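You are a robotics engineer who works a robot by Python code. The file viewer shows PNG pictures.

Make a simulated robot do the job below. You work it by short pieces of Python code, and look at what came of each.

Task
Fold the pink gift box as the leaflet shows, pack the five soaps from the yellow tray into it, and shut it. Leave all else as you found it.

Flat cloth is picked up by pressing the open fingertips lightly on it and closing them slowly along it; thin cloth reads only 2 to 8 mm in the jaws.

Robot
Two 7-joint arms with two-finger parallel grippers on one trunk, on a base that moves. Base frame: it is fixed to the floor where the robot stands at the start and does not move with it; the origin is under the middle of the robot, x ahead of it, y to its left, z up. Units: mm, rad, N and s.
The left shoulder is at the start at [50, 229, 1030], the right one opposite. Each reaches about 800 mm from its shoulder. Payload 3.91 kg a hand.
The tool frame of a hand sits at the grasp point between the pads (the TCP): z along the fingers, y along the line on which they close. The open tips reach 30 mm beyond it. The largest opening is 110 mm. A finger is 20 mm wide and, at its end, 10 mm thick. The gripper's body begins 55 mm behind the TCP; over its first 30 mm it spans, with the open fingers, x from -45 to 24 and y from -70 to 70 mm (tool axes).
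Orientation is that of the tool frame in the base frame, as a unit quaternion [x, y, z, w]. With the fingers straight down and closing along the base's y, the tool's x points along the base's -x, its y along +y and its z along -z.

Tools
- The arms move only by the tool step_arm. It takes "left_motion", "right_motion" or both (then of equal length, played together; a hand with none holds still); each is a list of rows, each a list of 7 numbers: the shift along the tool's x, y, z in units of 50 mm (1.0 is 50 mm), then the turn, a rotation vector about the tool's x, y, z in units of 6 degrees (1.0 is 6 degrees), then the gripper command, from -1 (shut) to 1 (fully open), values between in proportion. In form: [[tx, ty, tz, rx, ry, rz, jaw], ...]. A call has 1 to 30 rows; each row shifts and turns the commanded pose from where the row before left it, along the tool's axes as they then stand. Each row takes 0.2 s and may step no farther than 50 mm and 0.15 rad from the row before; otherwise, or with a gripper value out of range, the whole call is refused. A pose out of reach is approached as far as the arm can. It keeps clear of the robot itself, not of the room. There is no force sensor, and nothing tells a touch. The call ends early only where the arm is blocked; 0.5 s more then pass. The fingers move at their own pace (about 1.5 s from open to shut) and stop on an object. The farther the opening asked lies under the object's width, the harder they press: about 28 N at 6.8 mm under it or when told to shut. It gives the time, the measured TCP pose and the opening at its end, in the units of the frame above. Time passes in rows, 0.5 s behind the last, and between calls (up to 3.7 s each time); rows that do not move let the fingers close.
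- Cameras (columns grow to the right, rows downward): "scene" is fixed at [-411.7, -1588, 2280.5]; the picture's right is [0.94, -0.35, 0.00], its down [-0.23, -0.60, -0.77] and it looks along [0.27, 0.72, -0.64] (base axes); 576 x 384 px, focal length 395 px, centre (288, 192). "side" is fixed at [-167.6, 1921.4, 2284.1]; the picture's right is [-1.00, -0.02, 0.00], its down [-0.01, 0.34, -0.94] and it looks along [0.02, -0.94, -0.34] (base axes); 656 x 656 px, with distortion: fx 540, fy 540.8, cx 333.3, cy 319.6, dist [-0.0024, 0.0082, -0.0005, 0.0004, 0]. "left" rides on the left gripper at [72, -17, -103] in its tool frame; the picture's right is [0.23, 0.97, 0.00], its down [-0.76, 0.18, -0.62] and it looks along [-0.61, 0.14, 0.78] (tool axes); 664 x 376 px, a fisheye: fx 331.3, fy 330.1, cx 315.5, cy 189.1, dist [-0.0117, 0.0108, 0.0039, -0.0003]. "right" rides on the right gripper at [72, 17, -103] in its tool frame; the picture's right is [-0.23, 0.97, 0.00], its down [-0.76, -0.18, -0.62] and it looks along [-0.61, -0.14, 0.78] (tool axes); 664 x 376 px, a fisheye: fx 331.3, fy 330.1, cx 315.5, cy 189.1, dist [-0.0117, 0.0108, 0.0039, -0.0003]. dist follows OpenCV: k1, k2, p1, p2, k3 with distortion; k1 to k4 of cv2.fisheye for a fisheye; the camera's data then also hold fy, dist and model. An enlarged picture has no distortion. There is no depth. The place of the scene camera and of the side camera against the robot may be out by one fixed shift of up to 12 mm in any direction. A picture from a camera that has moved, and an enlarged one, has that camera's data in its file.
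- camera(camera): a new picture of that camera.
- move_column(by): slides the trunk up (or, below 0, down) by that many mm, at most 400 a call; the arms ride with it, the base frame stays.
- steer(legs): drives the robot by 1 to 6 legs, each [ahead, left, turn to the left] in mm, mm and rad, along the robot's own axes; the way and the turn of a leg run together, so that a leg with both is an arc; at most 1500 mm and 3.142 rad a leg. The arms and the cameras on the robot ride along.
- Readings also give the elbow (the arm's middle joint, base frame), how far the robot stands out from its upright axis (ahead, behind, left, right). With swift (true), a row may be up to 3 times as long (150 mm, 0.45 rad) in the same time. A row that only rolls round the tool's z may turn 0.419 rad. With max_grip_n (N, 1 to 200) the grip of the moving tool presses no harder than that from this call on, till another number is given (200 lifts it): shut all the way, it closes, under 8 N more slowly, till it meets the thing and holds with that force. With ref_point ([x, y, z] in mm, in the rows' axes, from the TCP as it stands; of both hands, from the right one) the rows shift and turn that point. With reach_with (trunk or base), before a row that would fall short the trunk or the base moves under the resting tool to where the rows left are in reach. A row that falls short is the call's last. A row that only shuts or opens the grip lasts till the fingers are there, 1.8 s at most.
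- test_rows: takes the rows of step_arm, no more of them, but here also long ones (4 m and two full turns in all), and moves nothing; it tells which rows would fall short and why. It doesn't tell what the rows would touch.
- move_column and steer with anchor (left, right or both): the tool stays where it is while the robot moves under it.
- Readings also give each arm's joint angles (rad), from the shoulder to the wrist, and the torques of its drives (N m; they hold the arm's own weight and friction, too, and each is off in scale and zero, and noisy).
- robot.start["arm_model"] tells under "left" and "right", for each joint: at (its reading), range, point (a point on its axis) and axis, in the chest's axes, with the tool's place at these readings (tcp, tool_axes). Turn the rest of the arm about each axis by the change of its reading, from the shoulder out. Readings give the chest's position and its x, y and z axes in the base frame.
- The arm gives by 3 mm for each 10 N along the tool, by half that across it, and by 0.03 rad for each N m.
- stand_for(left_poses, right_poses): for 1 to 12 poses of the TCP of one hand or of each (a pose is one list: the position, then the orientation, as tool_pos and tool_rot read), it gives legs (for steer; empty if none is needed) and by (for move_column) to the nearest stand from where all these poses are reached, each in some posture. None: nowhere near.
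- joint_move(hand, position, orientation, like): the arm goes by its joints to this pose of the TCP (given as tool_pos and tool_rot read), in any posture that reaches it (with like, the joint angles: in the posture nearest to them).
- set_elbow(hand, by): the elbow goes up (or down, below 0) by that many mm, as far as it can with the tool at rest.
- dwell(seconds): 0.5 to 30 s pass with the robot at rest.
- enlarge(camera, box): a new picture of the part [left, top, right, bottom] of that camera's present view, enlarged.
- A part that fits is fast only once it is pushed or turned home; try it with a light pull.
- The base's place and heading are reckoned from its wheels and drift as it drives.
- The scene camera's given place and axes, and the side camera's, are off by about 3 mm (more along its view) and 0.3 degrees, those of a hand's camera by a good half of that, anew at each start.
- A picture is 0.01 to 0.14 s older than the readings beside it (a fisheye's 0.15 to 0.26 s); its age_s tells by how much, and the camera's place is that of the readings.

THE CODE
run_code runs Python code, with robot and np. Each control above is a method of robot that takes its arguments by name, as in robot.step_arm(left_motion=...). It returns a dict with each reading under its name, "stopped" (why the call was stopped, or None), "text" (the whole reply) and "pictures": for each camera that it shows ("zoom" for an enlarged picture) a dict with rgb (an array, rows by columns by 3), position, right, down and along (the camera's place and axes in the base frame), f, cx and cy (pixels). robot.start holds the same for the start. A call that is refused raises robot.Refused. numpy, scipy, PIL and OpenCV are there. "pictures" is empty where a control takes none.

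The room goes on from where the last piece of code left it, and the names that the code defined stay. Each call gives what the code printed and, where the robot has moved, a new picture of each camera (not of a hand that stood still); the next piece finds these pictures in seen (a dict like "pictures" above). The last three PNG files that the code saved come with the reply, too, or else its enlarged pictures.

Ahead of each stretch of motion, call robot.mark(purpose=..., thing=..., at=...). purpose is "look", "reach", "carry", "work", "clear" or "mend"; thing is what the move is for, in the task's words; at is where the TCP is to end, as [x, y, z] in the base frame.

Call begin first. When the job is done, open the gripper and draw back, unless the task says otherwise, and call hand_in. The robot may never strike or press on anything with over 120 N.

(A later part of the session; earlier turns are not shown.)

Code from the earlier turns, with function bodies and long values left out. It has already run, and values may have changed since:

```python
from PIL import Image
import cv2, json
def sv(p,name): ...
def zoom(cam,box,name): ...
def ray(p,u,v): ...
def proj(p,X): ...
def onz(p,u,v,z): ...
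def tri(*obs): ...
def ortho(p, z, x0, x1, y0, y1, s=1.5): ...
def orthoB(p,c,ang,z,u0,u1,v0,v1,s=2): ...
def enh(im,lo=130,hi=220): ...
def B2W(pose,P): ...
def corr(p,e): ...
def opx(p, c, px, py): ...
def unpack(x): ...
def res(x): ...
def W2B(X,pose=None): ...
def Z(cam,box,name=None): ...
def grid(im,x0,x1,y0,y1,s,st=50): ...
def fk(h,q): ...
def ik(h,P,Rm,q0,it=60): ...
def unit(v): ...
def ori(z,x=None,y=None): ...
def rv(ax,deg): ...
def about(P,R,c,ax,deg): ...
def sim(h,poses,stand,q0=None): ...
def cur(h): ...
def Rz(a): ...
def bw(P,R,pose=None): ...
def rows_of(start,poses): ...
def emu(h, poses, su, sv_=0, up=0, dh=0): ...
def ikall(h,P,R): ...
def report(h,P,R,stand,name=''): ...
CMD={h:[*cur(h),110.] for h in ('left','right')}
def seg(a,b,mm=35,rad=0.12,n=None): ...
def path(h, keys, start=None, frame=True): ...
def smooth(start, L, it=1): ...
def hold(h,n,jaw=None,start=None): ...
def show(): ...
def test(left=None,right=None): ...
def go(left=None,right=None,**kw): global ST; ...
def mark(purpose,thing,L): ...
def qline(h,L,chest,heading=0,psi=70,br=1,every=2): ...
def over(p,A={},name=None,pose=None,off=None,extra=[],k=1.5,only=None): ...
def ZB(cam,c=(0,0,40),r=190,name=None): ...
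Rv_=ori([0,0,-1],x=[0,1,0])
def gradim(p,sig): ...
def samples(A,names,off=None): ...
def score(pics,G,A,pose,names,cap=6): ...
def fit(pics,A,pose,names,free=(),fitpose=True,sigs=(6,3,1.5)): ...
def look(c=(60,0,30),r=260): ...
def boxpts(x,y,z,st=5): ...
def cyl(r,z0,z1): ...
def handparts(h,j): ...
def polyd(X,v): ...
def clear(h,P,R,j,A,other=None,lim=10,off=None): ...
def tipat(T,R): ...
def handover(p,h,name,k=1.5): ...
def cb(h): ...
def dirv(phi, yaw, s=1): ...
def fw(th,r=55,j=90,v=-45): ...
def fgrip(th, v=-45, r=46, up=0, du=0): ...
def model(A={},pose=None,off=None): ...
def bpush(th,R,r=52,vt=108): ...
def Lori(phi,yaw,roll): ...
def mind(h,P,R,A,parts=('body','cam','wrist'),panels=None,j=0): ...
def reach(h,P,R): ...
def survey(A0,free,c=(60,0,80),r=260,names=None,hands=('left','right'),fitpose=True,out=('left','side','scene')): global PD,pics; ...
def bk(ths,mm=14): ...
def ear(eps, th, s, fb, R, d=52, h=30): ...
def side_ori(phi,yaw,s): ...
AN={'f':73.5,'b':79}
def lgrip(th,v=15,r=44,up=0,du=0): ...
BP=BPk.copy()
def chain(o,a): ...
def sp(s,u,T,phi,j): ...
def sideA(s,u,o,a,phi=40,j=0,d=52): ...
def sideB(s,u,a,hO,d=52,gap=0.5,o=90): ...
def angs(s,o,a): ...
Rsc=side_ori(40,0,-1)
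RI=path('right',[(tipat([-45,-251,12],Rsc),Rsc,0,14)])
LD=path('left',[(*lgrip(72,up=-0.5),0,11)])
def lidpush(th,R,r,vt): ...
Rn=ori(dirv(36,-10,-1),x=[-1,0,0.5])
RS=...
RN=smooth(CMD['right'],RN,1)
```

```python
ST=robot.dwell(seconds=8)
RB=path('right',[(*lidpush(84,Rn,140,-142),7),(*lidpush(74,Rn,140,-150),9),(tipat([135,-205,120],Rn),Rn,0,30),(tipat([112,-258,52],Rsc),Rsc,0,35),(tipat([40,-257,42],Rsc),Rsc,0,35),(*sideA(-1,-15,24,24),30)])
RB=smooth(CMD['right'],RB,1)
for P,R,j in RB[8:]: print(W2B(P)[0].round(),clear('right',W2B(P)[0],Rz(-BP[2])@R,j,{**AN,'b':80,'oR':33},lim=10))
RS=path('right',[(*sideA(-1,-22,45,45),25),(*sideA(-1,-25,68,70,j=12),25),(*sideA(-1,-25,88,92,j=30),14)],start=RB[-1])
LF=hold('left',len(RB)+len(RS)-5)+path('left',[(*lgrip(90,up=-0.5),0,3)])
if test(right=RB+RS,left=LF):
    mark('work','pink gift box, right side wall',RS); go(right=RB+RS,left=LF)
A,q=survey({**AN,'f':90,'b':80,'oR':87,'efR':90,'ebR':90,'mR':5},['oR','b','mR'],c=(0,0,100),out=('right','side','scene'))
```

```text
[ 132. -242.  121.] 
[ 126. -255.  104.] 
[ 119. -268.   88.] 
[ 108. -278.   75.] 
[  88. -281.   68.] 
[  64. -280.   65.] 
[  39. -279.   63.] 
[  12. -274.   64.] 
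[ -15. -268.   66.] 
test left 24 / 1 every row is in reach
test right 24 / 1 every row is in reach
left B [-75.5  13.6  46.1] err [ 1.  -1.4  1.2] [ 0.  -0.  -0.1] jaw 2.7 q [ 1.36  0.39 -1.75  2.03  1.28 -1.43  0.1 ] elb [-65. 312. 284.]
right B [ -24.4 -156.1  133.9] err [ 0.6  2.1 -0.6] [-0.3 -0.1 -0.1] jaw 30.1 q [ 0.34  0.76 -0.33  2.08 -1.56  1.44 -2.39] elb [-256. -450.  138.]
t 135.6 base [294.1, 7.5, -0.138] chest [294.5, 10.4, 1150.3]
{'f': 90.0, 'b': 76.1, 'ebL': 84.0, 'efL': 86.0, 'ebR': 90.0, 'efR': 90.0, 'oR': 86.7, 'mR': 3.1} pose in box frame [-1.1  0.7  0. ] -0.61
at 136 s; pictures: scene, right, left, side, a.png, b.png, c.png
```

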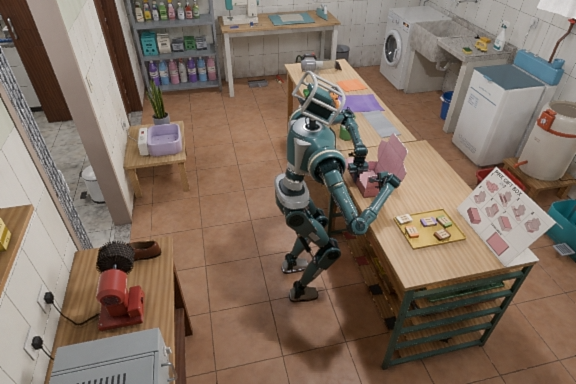

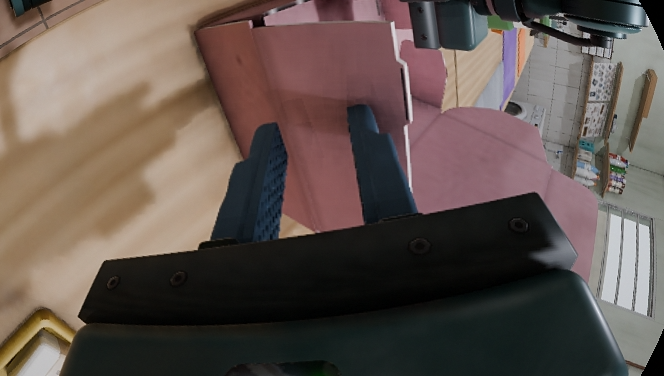

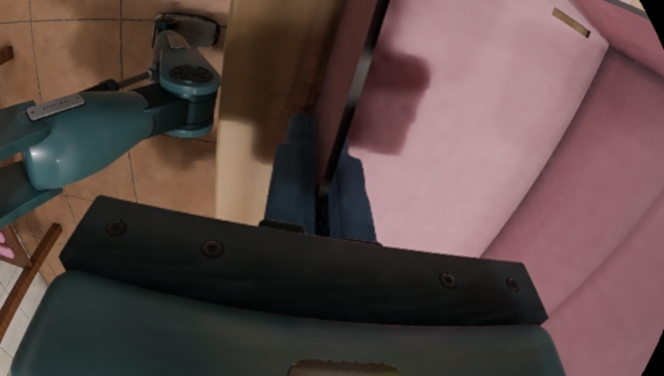

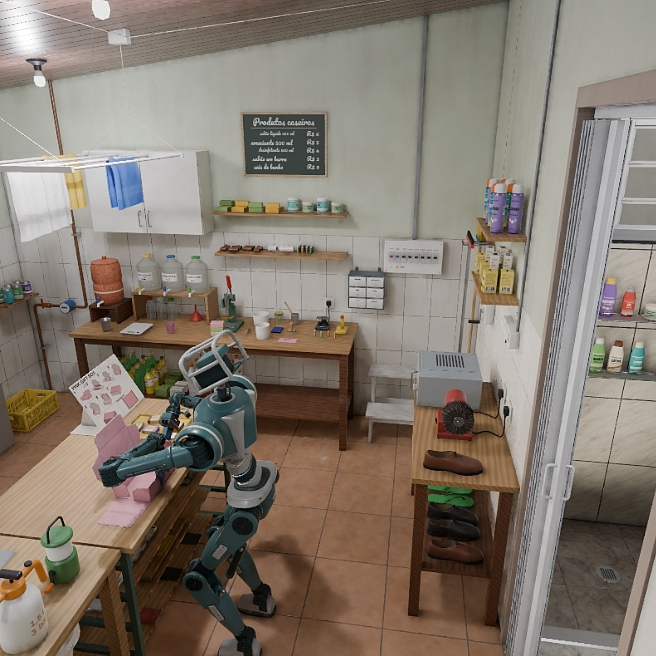

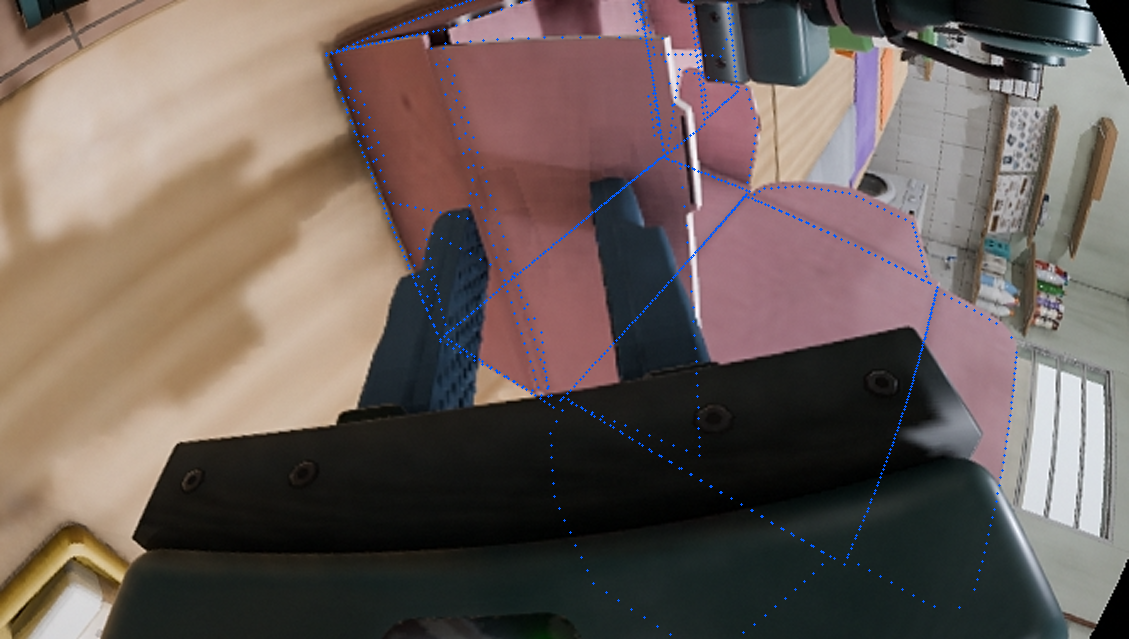

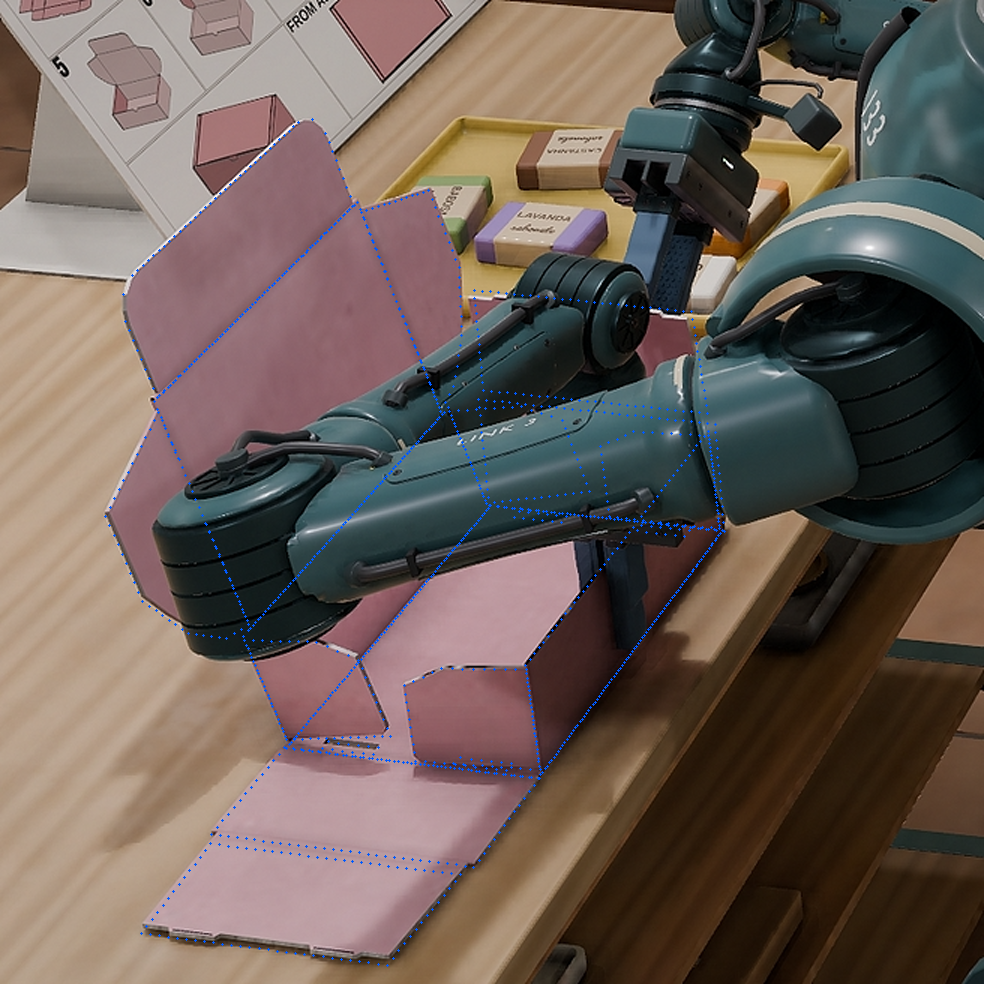

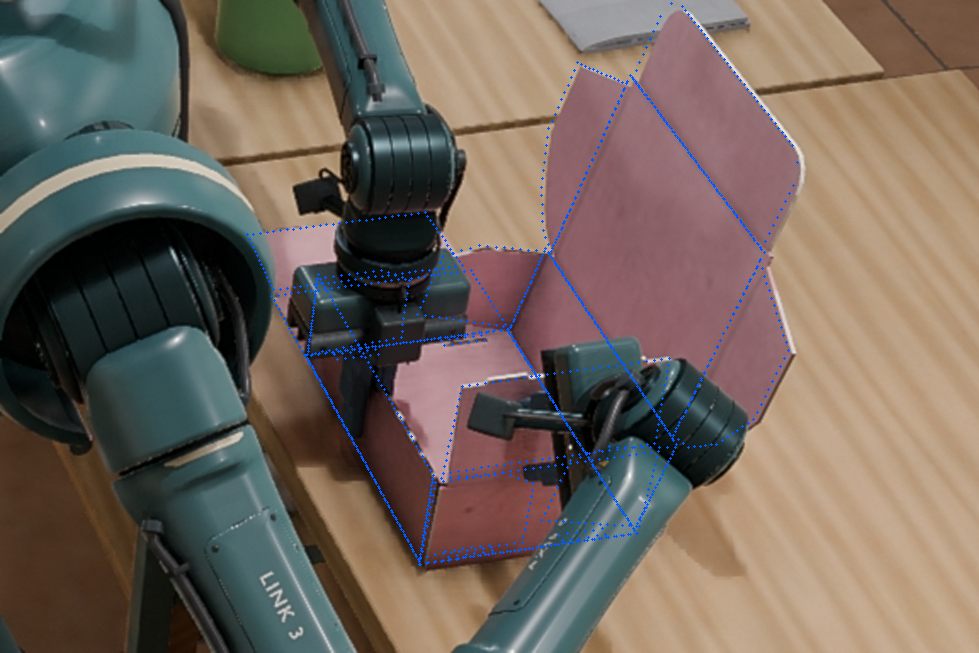

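```python
AN.update(f=90,b=76,efR=90,ebR=90)
RS=path('right',[(*sideA(-1,-24,91,110,j=48),7),(*sideB(-1,-22,130,68,gap=3),7),(*sideB(-1,-18,150,55,gap=2),7),(*sideB(-1,-16,168,45,gap=1),7)])
print([round(k[2]) for k in RS])
if test(right=RS):
    mark('work','pink gift box, right inner wall',RS); go(right=RS)
A,q=survey({**AN,**angs(-1,90,165)},['oR','b','mR','iR'],c=(0,-40,60),r=190,out=('right','side','scene'))
```

```text
[36, 42, 48, 54, 61, 67, 70, 72, 74, 75, 75]
test right 11 / 1 every row is in reach
left B [-75.4  14.   46.1] err [ 1.1 -1.   1.2] [ 0.  -0.2 -0.1] jaw 2.7 q [ 1.36  0.39 -1.75  2.03  1.28 -1.43  0.1 ] elb [-63. 313. 283.]
right B [ -14.6 -109.7   92. ] err [ 1.4  0.3 -0. ] [-0.3 -0.1  0.1] jaw 75.2 q [ 0.46  0.62 -0.56  2.04 -1.83  1.48 -2.27] elb [-224. -419.  125.]
t 138.4 base [294.1, 7.5, -0.138] chest [294.2, 9.8, 1150.5]
{'f': 90.0, 'b': 76.7, 'ebL': 84.0, 'efL': 86.0, 'ebR': 90.0, 'efR': 90.0, 'oR': 99.7, 'mR': 43.7, 'iR': 34.5} pose in box frame [ 0.7 -3.2  0. ] -0.19
at 138 s; pictures: scene, right, side, a.png, b.png, c.png
```

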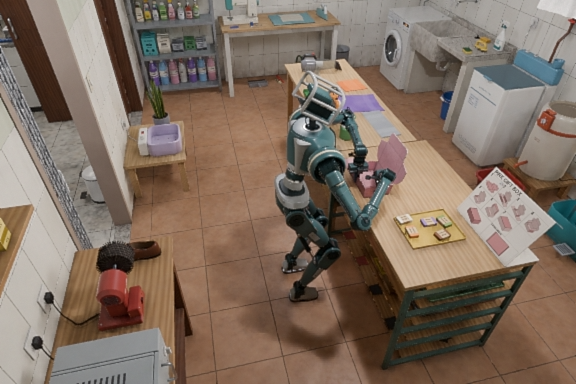

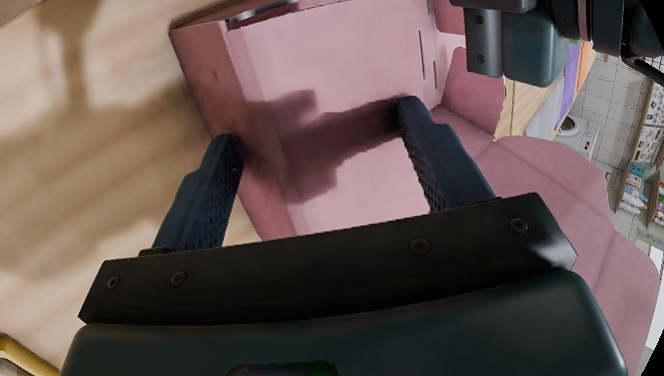

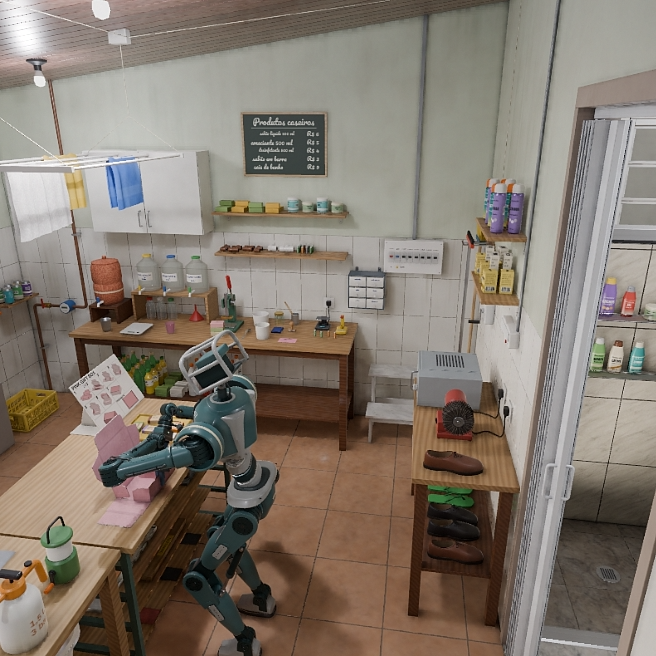

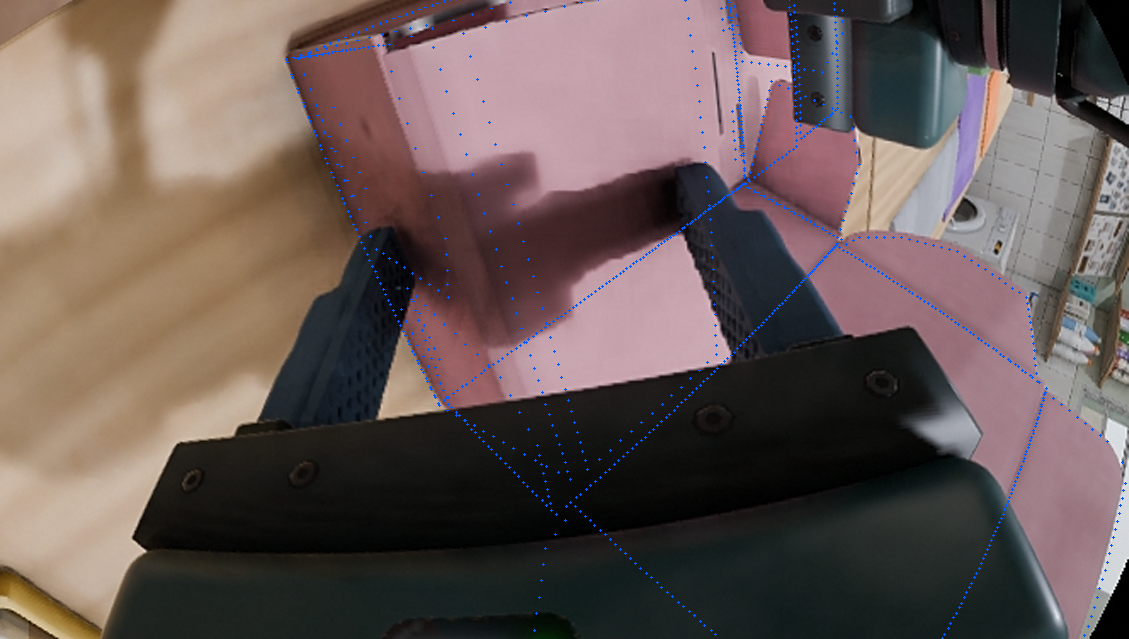

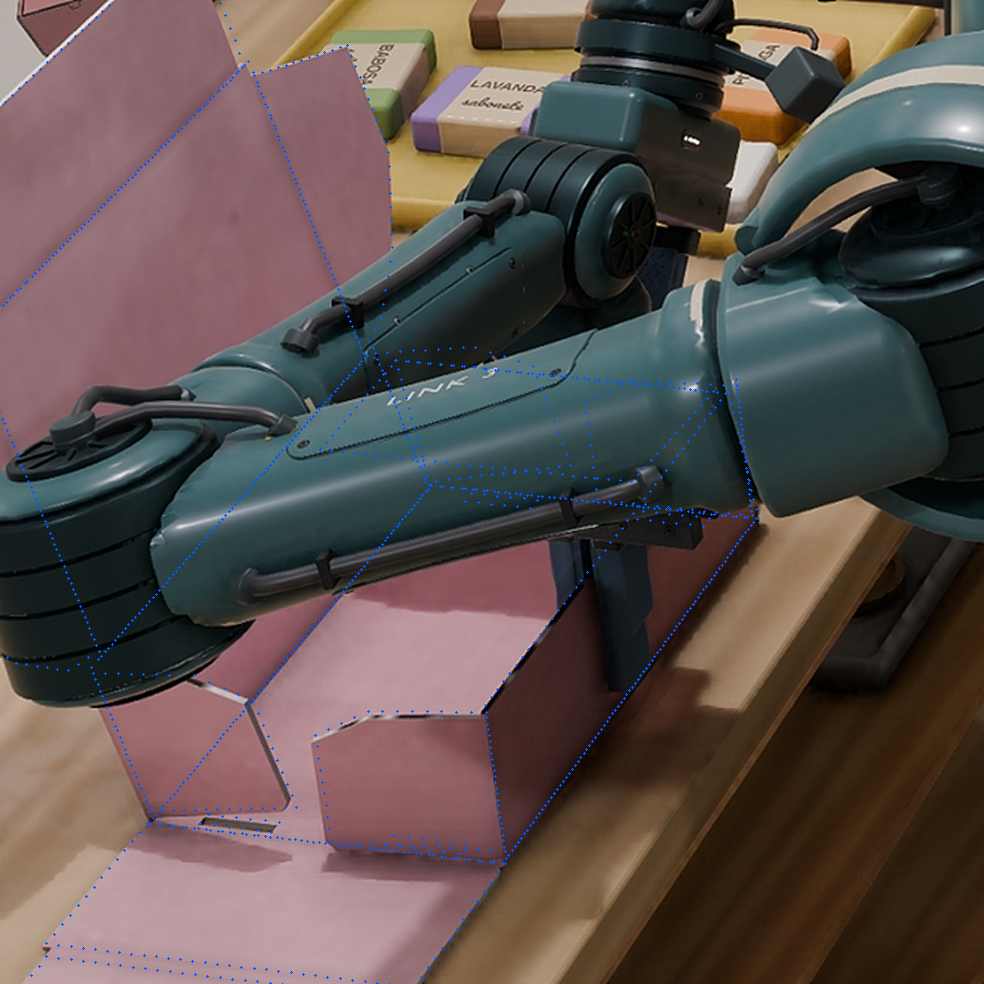

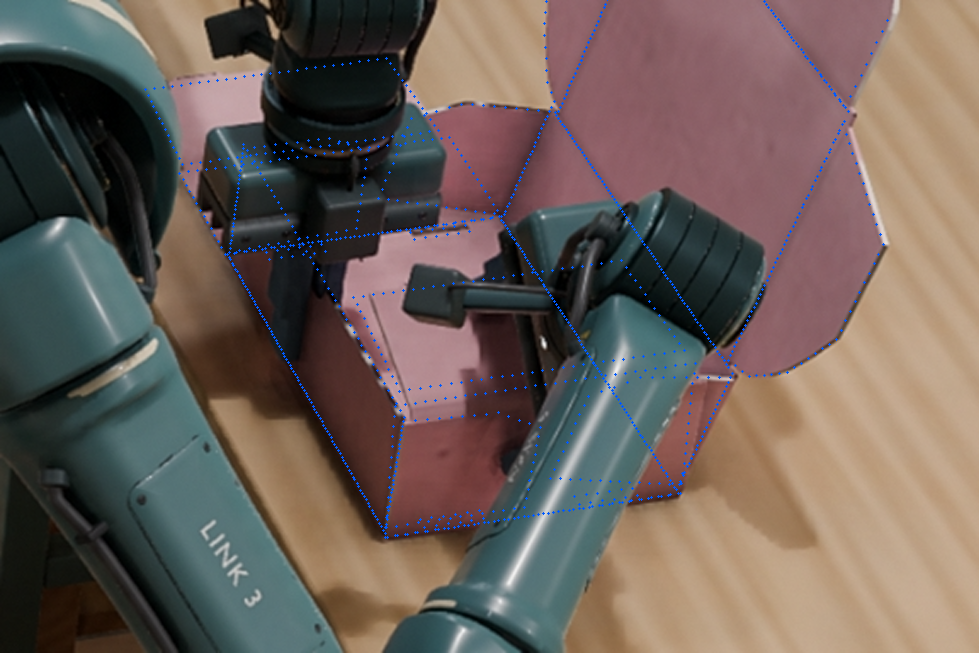

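```python
RS=path('right',[(*sideB(-1,-14,185,36),7),(*sideB(-1,-12,200,29),7),(*sideB(-1,-10,215,24),7)])
print([round(k[2]) for k in RS])
if test(right=RS): go(right=RS)
A,q=survey({**AN,**angs(-1,90,215)},['b'],c=(0,-40,60),r=190,out=('right','left','scene'))
sv(PD['right'],'a.png'); Image.fromarray(cv2.resize(PD['left']['rgb'],None,fx=1.7,fy=1.7)).save('b.png'); over(PD['right'],A,'a.png',pose=q,k=1.7)
```

```text
[73, 72, 69, 66, 62, 58]
test right 6 / 1 every row is in reach
left B [-77.5  15.1  45.7] err [-1.   0.1  0.8] [-0.1 -0.4  0.2] jaw 2.7 q [ 1.36  0.39 -1.75  2.02  1.27 -1.43  0.1 ] elb [-64. 311. 284.]
right B [ -12.5 -107.1   76.8] err [-2.5 -0.4 13. ] [ 1.7 -0.5  0.5] jaw 60.3 q [ 0.56  0.58 -0.69  2.01 -1.97  1.59 -2.18] elb [-196. -405.  132.]
t 140.1 base [294.0, 7.5, -0.138] chest [292.8, 10.8, 1150.4]
{'f': 90.0, 'b': 76.5, 'ebL': 84.0, 'efL': 86.0, 'ebR': 90.0, 'efR': 90.0, 'oR': 90.0, 'mR': 62.5, 'iR': 62.5} pose in box frame [-0.8 -0.4  0. ] 0.05
at 140 s; pictures: scene, right, side, c.png, b.png, a.png
```

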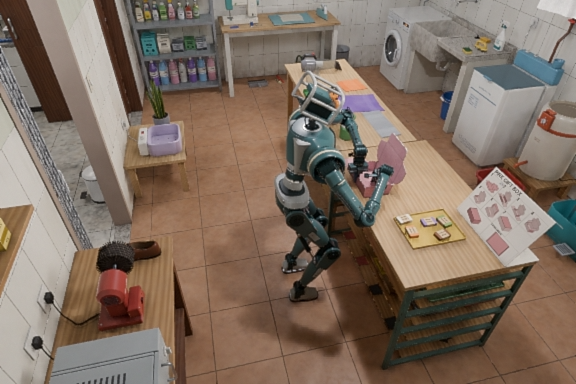

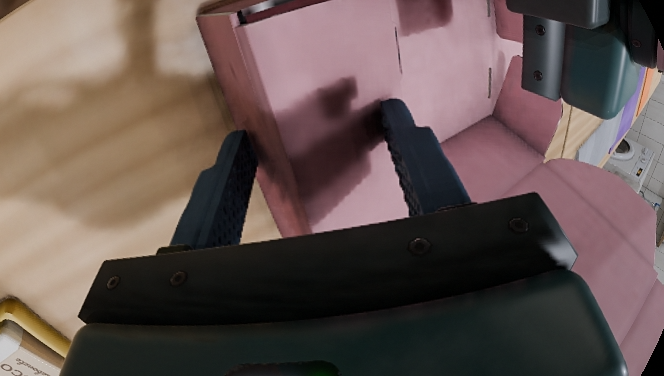

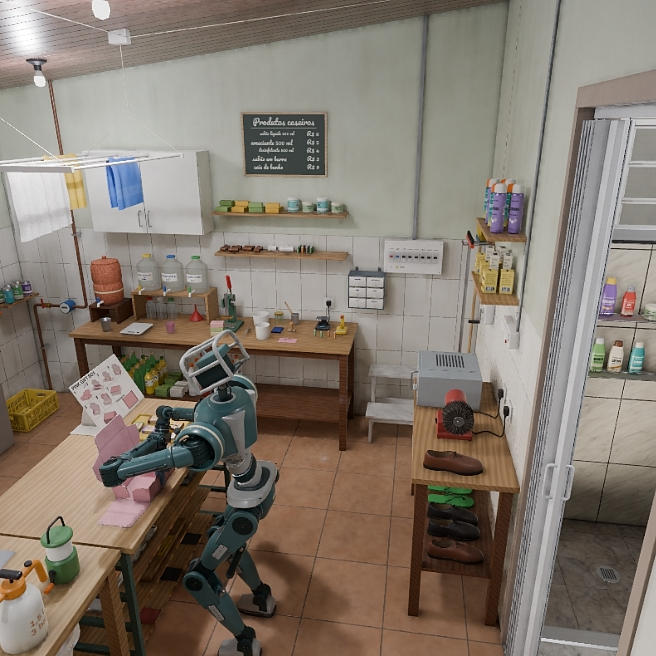

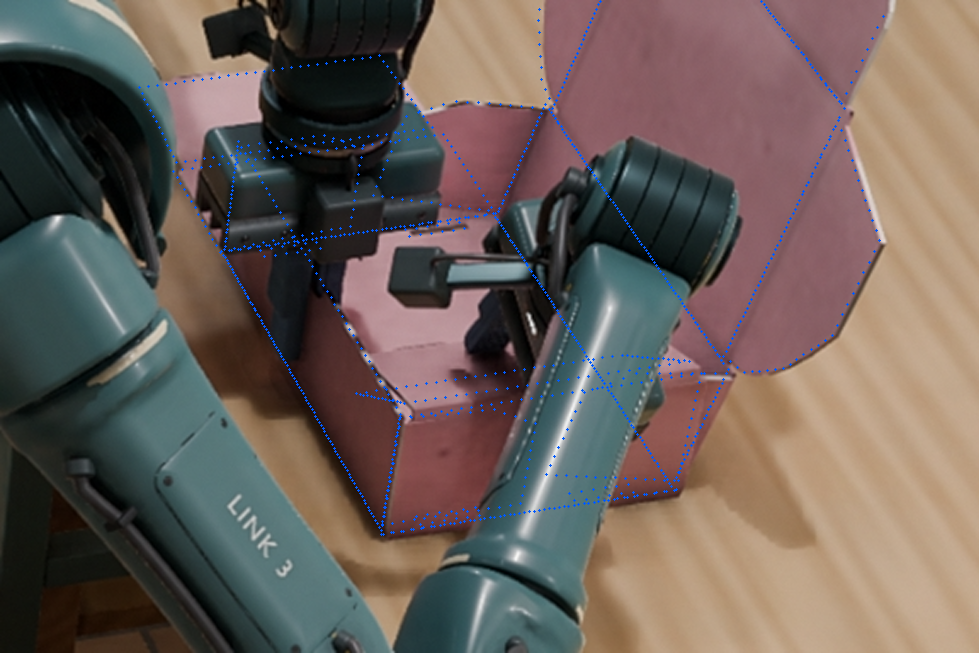

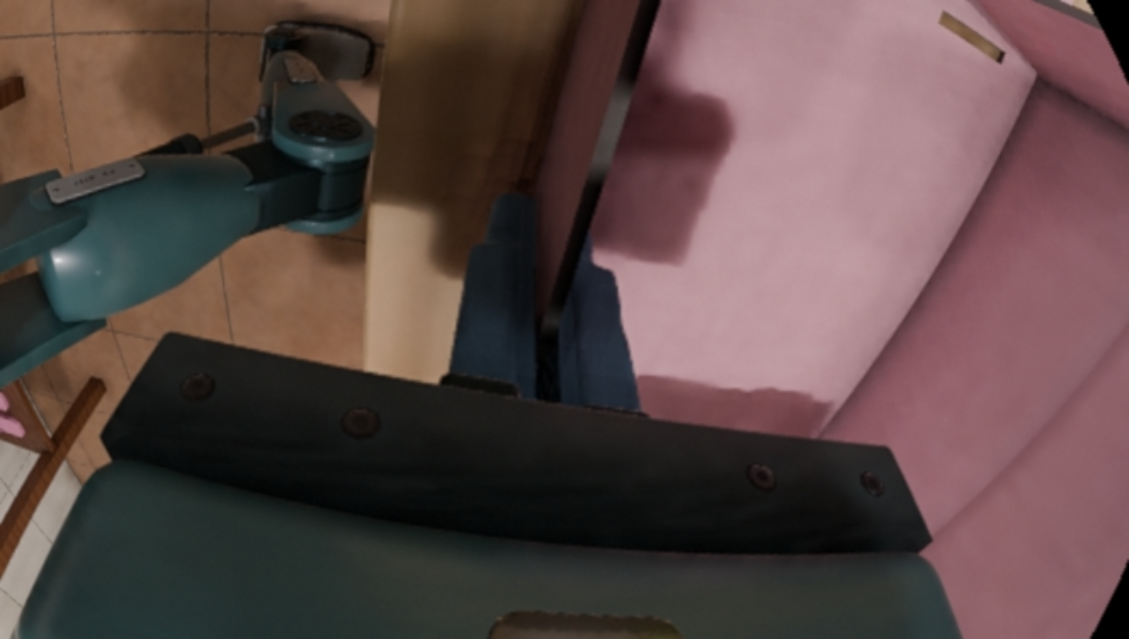

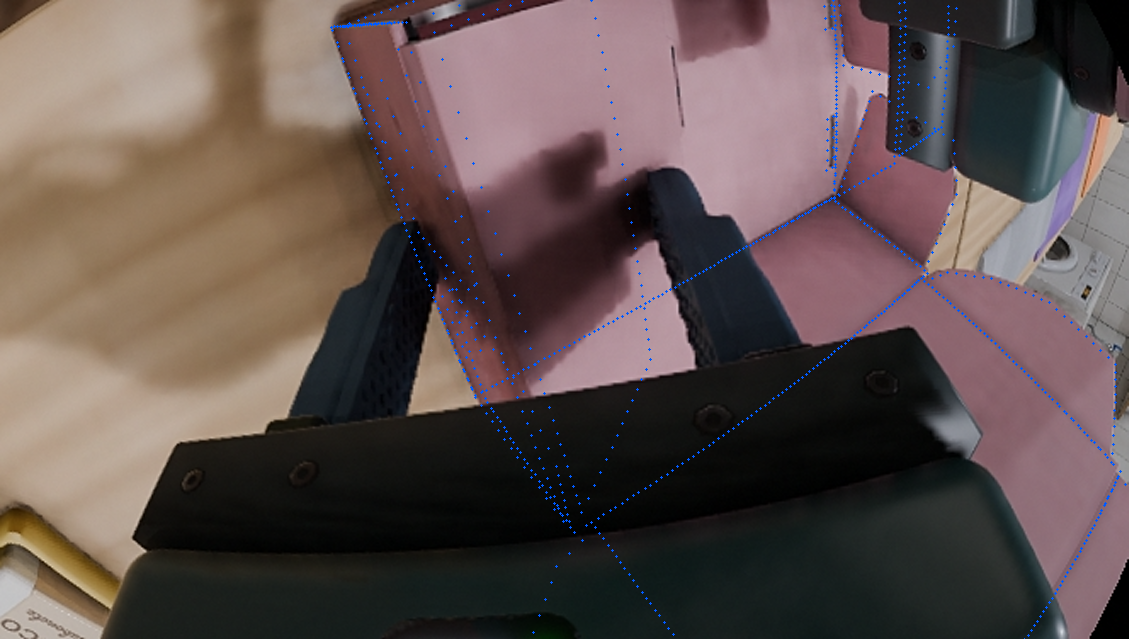

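```python
def ZH(h,box,name=None):
    p=robot.enlarge(camera=h,box=[int(b) for b in box])['pictures']['zoom']
    if name: sv(p,name)
    return p
p1=ZH('right',[170,0,430,260],'a.png')
p2=ZB('scene',(0,-110,55),90); Image.fromarray(cv2.resize(p2['rgb'],None,fx=2,fy=2,interpolation=cv2.INTER_CUBIC)).save('b.png')
p3=ZB('side',(0,-90,45),110,'c.png')
Ax,qx=fit([p1,p2],{**AN,**angs(-1,90,200)},BP,['oR','iR','f'],free=['oR','mR','iR'],fitpose=False)
```

```text
{'f': 90.0, 'b': 76.0, 'ebL': 84.0, 'efL': 86.0, 'ebR': 90.0, 'efR': 90.0, 'oR': 85.2, 'mR': 47.9, 'iR': 62.9} pose in box frame [0. 0. 0.] 0.0
at 140 s; pictures: a.png, b.png, c.png
```

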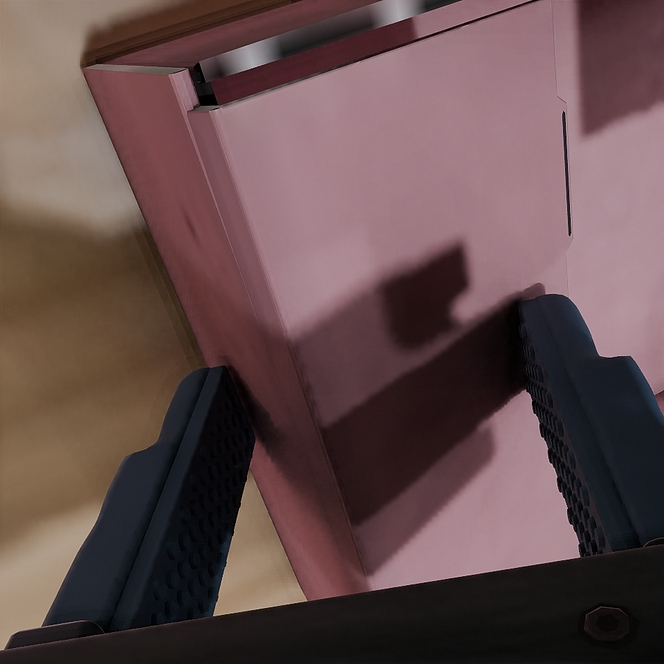

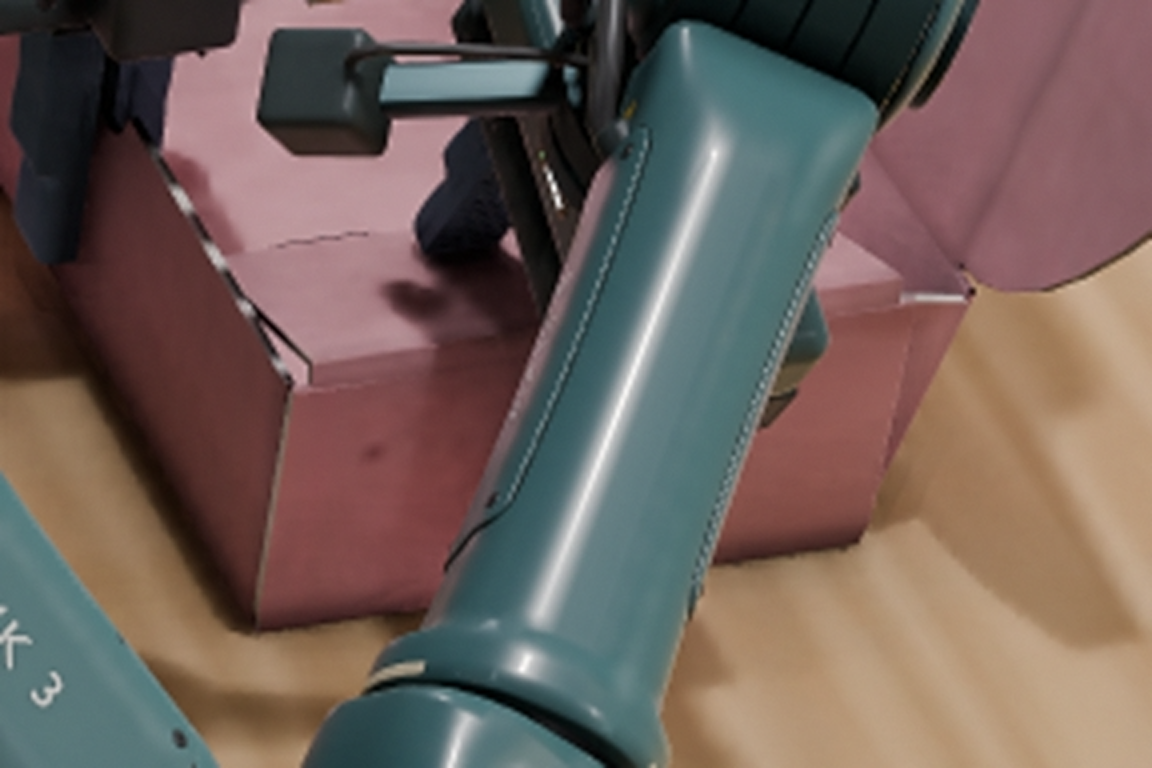

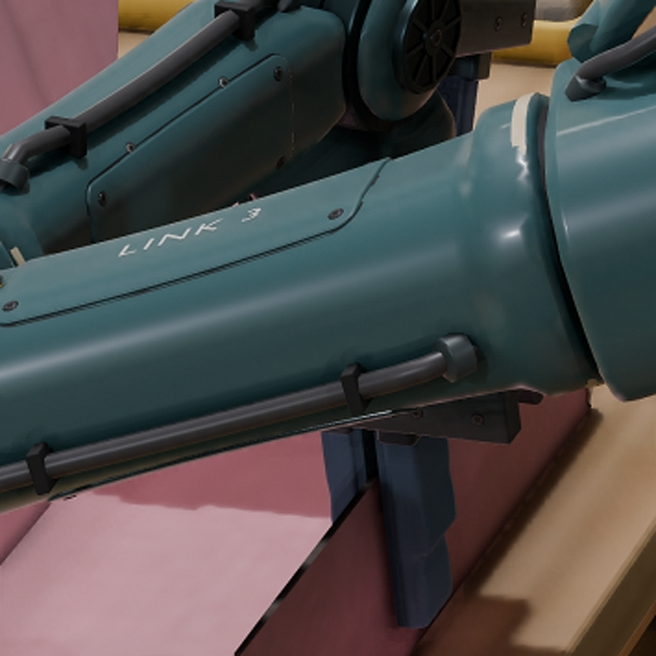

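```python
def onu(p,px,u):
    o,d=ray(p,*px); o=W2B(o)[0]; d=Rz(-BP[2])@d; return o+d*(u-o[0])/d[0]
p4=ZH('right',[220,0,270,45],'a.png')
for n,px,u in (('outer bottom',(83,68),-77.5),('outer top',(188,69),-77.5),('bridge0',(188,111),-73.5),('bridge1',(217,107),-73.5),('inner tip',(552,-2),-70.5),('tab a',(566,103),-54),('tab b',(570,237),-27)):
    print(n,onu(p1,px,u))
P,R=cur('right'); j=ST['right_gripper_width']
print('I tip',W2B(P+R@[0,j/2,30]),'O tip',W2B(P+R@[0,-j/2,30]),ST['right_joint torques'])
p5=ZB('scene',(75,-114,60),40); Image.fromarray(cv2.resize(p5['rgb'],None,fx=1.5,fy=1.5,interpolation=cv2.INTER_CUBIC)).save('b.png')
over(p5,{**AN,'oR':86,'mR':48,'iR':62},'c.png',only=['ebR','oR','iR','b'])
```

```text
outer bottom [ -77.5  -115.31  -33.71]
outer top [ -77.5  -112.19   51.74]
bridge0 [ -73.5  -116.59   61.5 ]
bridge1 [ -73.5 -113.8   66.8]
inner tip [-70.5  -39.74  46.51]
tab a [-54.   -43.56  53.73]
tab b [-27.   -42.53  51.75]
I tip [[-12.74 -66.25  64.8 ]] O tip [[ -12.09 -119.25   36.06]] [2.22, 3.75, -1.54, -3.87, -2.89, 0.47, 0.12]
at 140 s; pictures: a.png, b.png, c.png
```

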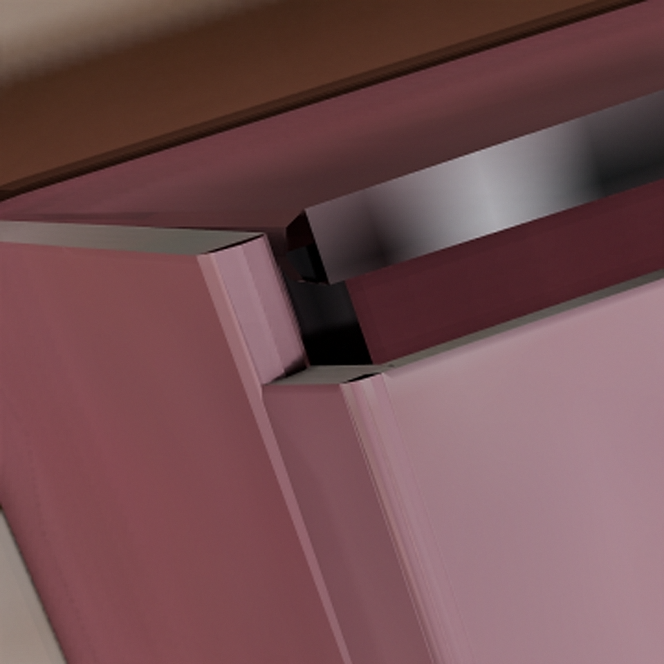

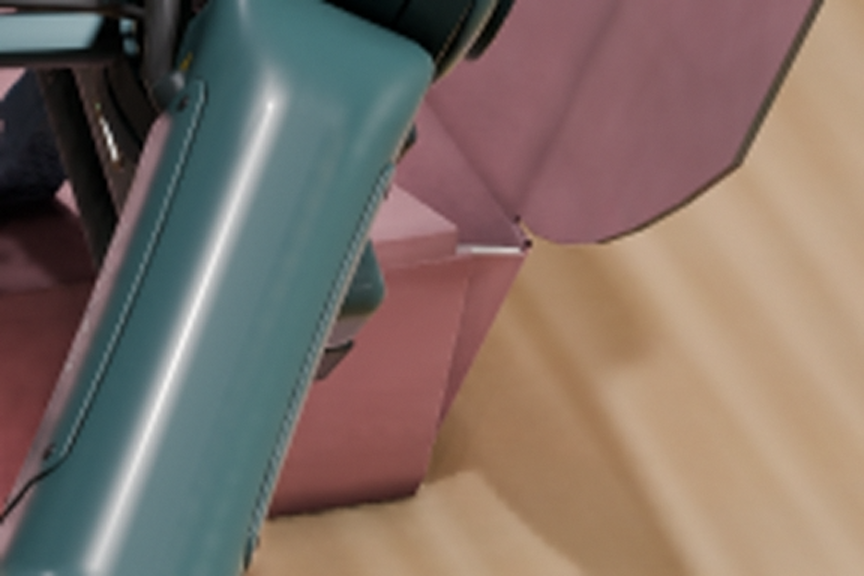

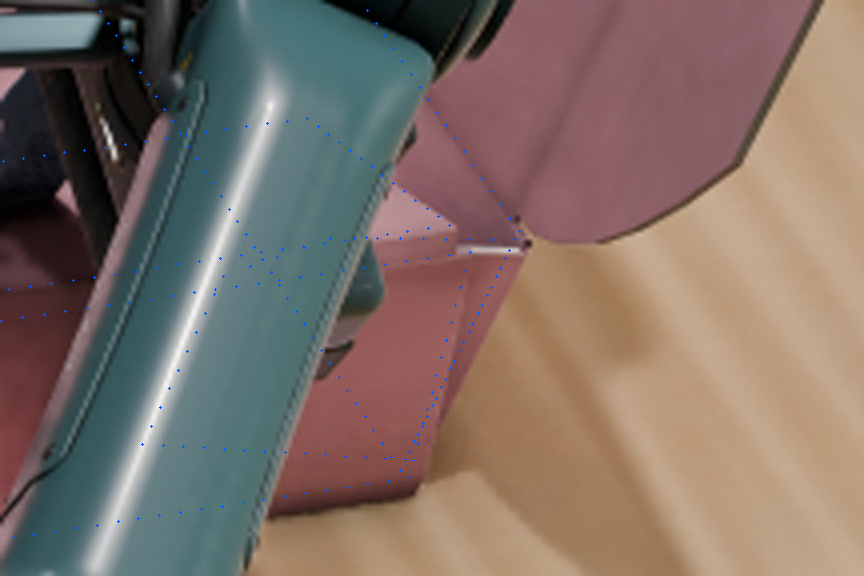

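```python
RB=path('right',[(*sideB(-1,-12,200,29),6),(*sideB(-1,-13,186,35),6)])
mark('mend','pink gift box, right inner wall',RB); go(right=RB)
LE=path('left',[(lgrip(90,up=3)[0]+[-4,0,0],Rv_,28,2),(np.array([-84,18,120.]),Rv_,52,22),(np.array([-40,70,128.]),Rv_,85,28),(np.array([0,120,118.]),Rv_,106,22)])
LE=smooth(CMD['left'],LE,1)
for P,R,j in LE: print(W2B(P)[0].round(),round(j),clear('left',W2B(P)[0],Rz(-BP[2])@R,j,{**AN,**angs(-1,90,190),'f':78},other=cb('right'),lim=6))
if test(left=LE):
    mark('mend','pink gift box, front and back walls',LE); go(left=LE)
A,q=survey({**AN,'f':76,**angs(-1,90,188)},['b','f','efL','ebL'],c=(0,40,60),r=190,out=('left','side','scene'))
```

```text
left B [-77.7  15.3  45.7] err [-1.2  0.3  0.8] [-0.1 -0.1  0. ] jaw 2.7 q [ 1.36  0.39 -1.75  2.03  1.28 -1.43  0.1 ] elb [-62. 309. 284.]
right B [ -12.  -107.    79.8] err [ 1.  -0.4 -0.3] [-0.3 -0.3 -0.2] jaw 70.9 q [ 0.5   0.61 -0.63  2.02 -1.91  1.51 -2.23] elb [-208. -415.  126.]
t 142.2 base [294.1, 7.5, -0.138] chest [294.2, 10.3, 1149.4]
[-78.  15.  46.] 9 f+/f 5, f-/f -1
[-79.  15.  47.] 19 f-/f -1
[-80.  15.  53.] 28 f-/f 1
[-81.  16.  66.] 34 f-/f 5
[-82.  16.  84.] 40 
[-83.  17. 102.] 46 
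[-80.  22. 116.] 52 
[-69.  35. 123.] 63 
[-55.  53. 125.] 74 
[-40.  70. 126.] 85 
[-27.  87. 125.] 92 
[-13. 103. 121.] 99 
[ -0. 120. 118.] 106 
test left 13 / 1 every row is in reach
left B [  1.5 119.6 116.8] err [ 1.5 -0.4 -1.2] [-0.2  0.3  0. ] jaw 106.1 q [ 1.49  0.71 -1.61  1.98  1.48 -1.51 -0.3 ] elb [-106.  399.  328.]
right B [ -13.4 -106.5   80.2] err [-0.4  0.1  0.1] [-0.1 -0.3 -0.2] jaw 71.8 q [ 0.5   0.61 -0.63  2.02 -1.91  1.51 -2.23] elb [-208. -415.  126.]
t 145.2 base [294.1, 7.5, -0.138] chest [294.4, 10.4, 1149.5]
{'f': 76.0, 'b': 77.2, 'ebL': 78.9, 'efL': 81.3, 'ebR': 90.0, 'efR': 90.0, 'oR': 90.0, 'mR': 49.0, 'iR': 49.0} pose in box frame [ 0.9 -1.6  0. ] -0.66
at 145 s; pictures: scene, right, left, side, a.png, b.png, c.png
```

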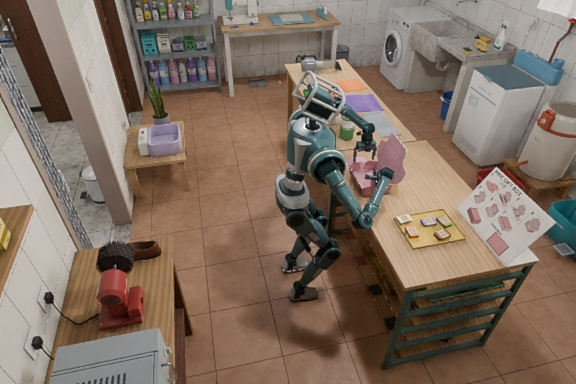

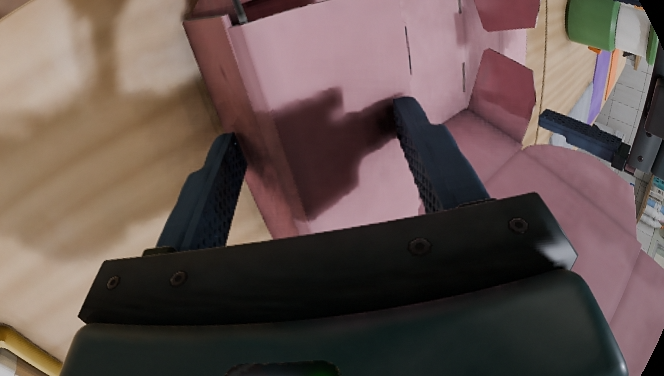

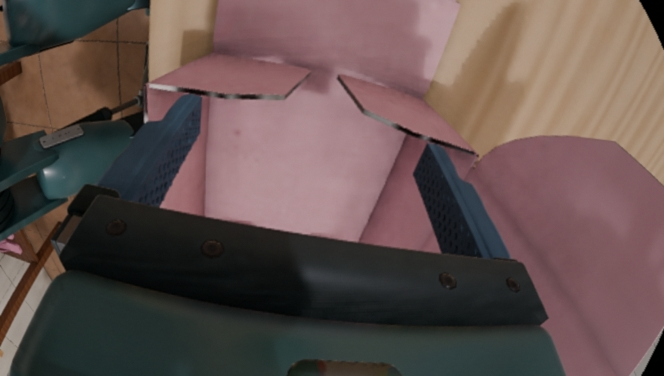

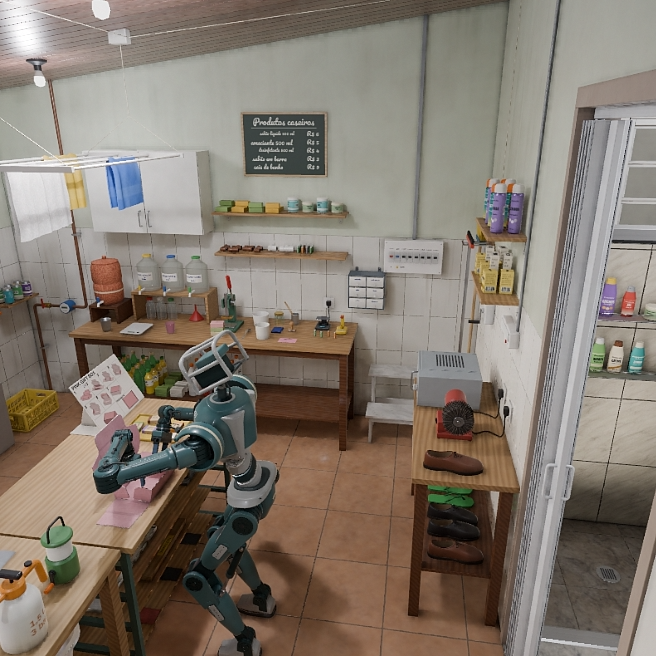

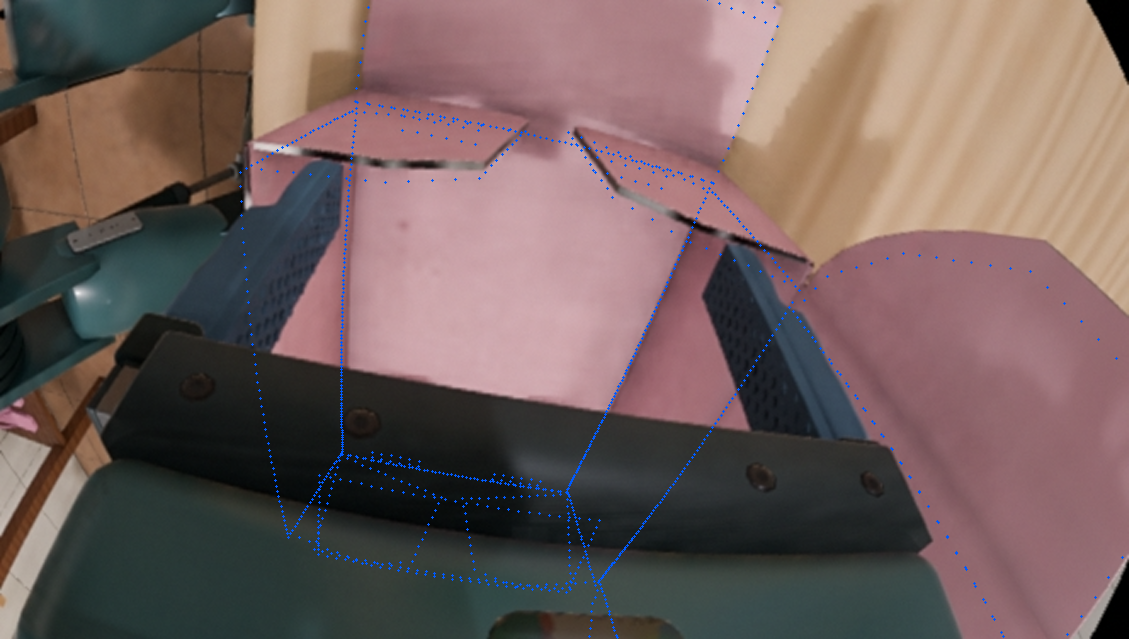

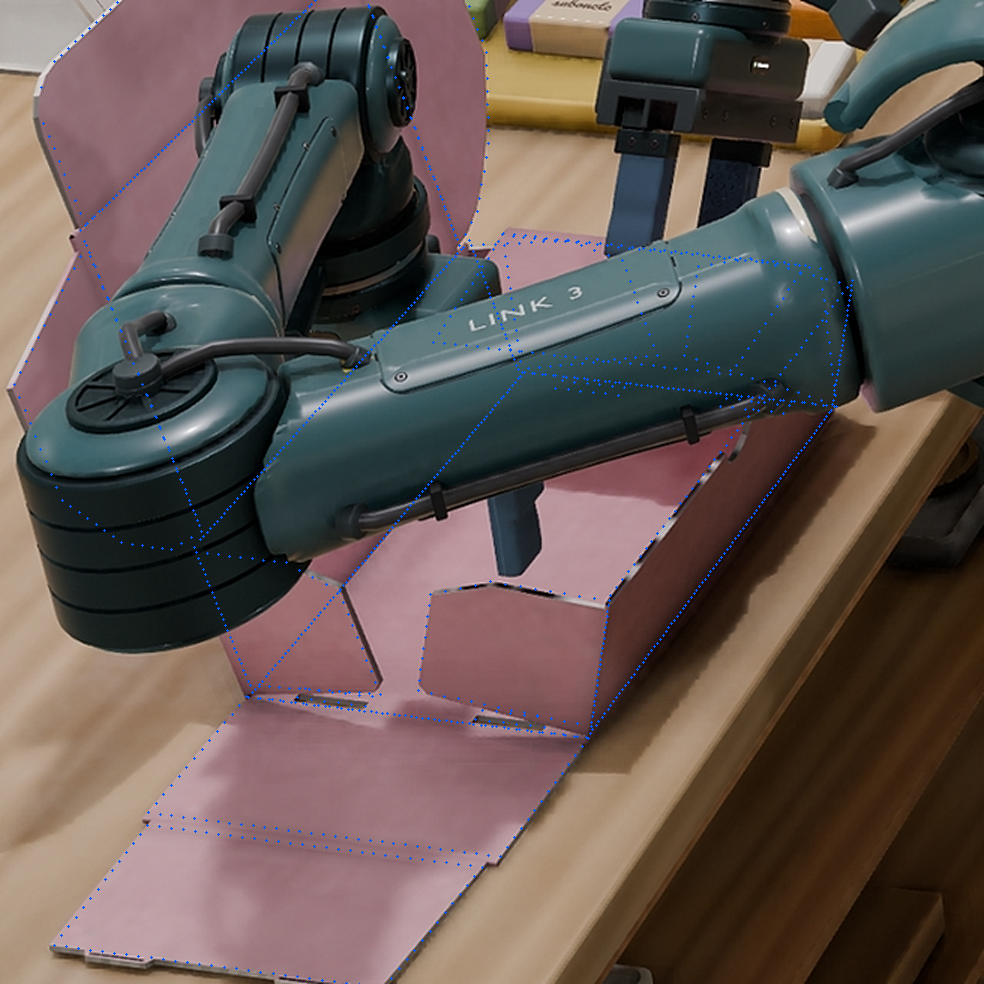

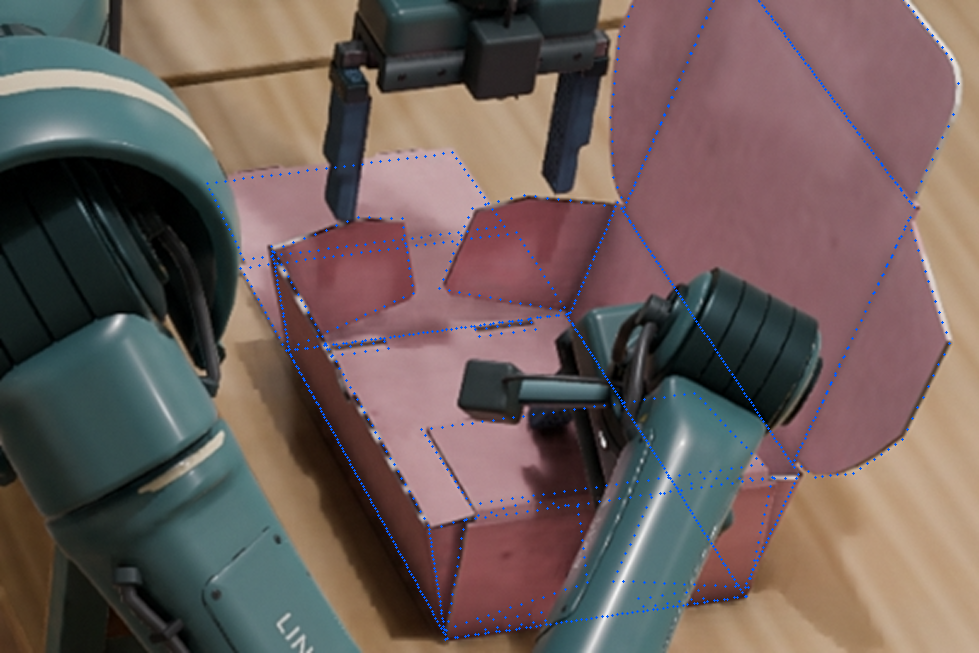

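```python
print(AN)
print(BP)
print(cb('left'),cb('right'))
```

```text
{'f': 90, 'b': 76, 'ebL': 84, 'efL': 86, 'ebR': 90, 'efR': 90}
[695.03 -27.99  -0.14 801.  ]
(array([ -0., 120., 118.]), array([[ 0.,  1.,  0.],
       [ 1.,  0.,  0.],
       [ 0.,  0., -1.]]), np.float64(106.0)) (array([ -13.  , -106.56,   80.14]), array([[-1.  ,  0.  , -0.  ],
       [-0.  ,  0.82,  0.57],
       [ 0.  ,  0.57, -0.82]]), np.float64(71.84036321463662))
at 145 s; pictures: none, as the robot has not moved
```

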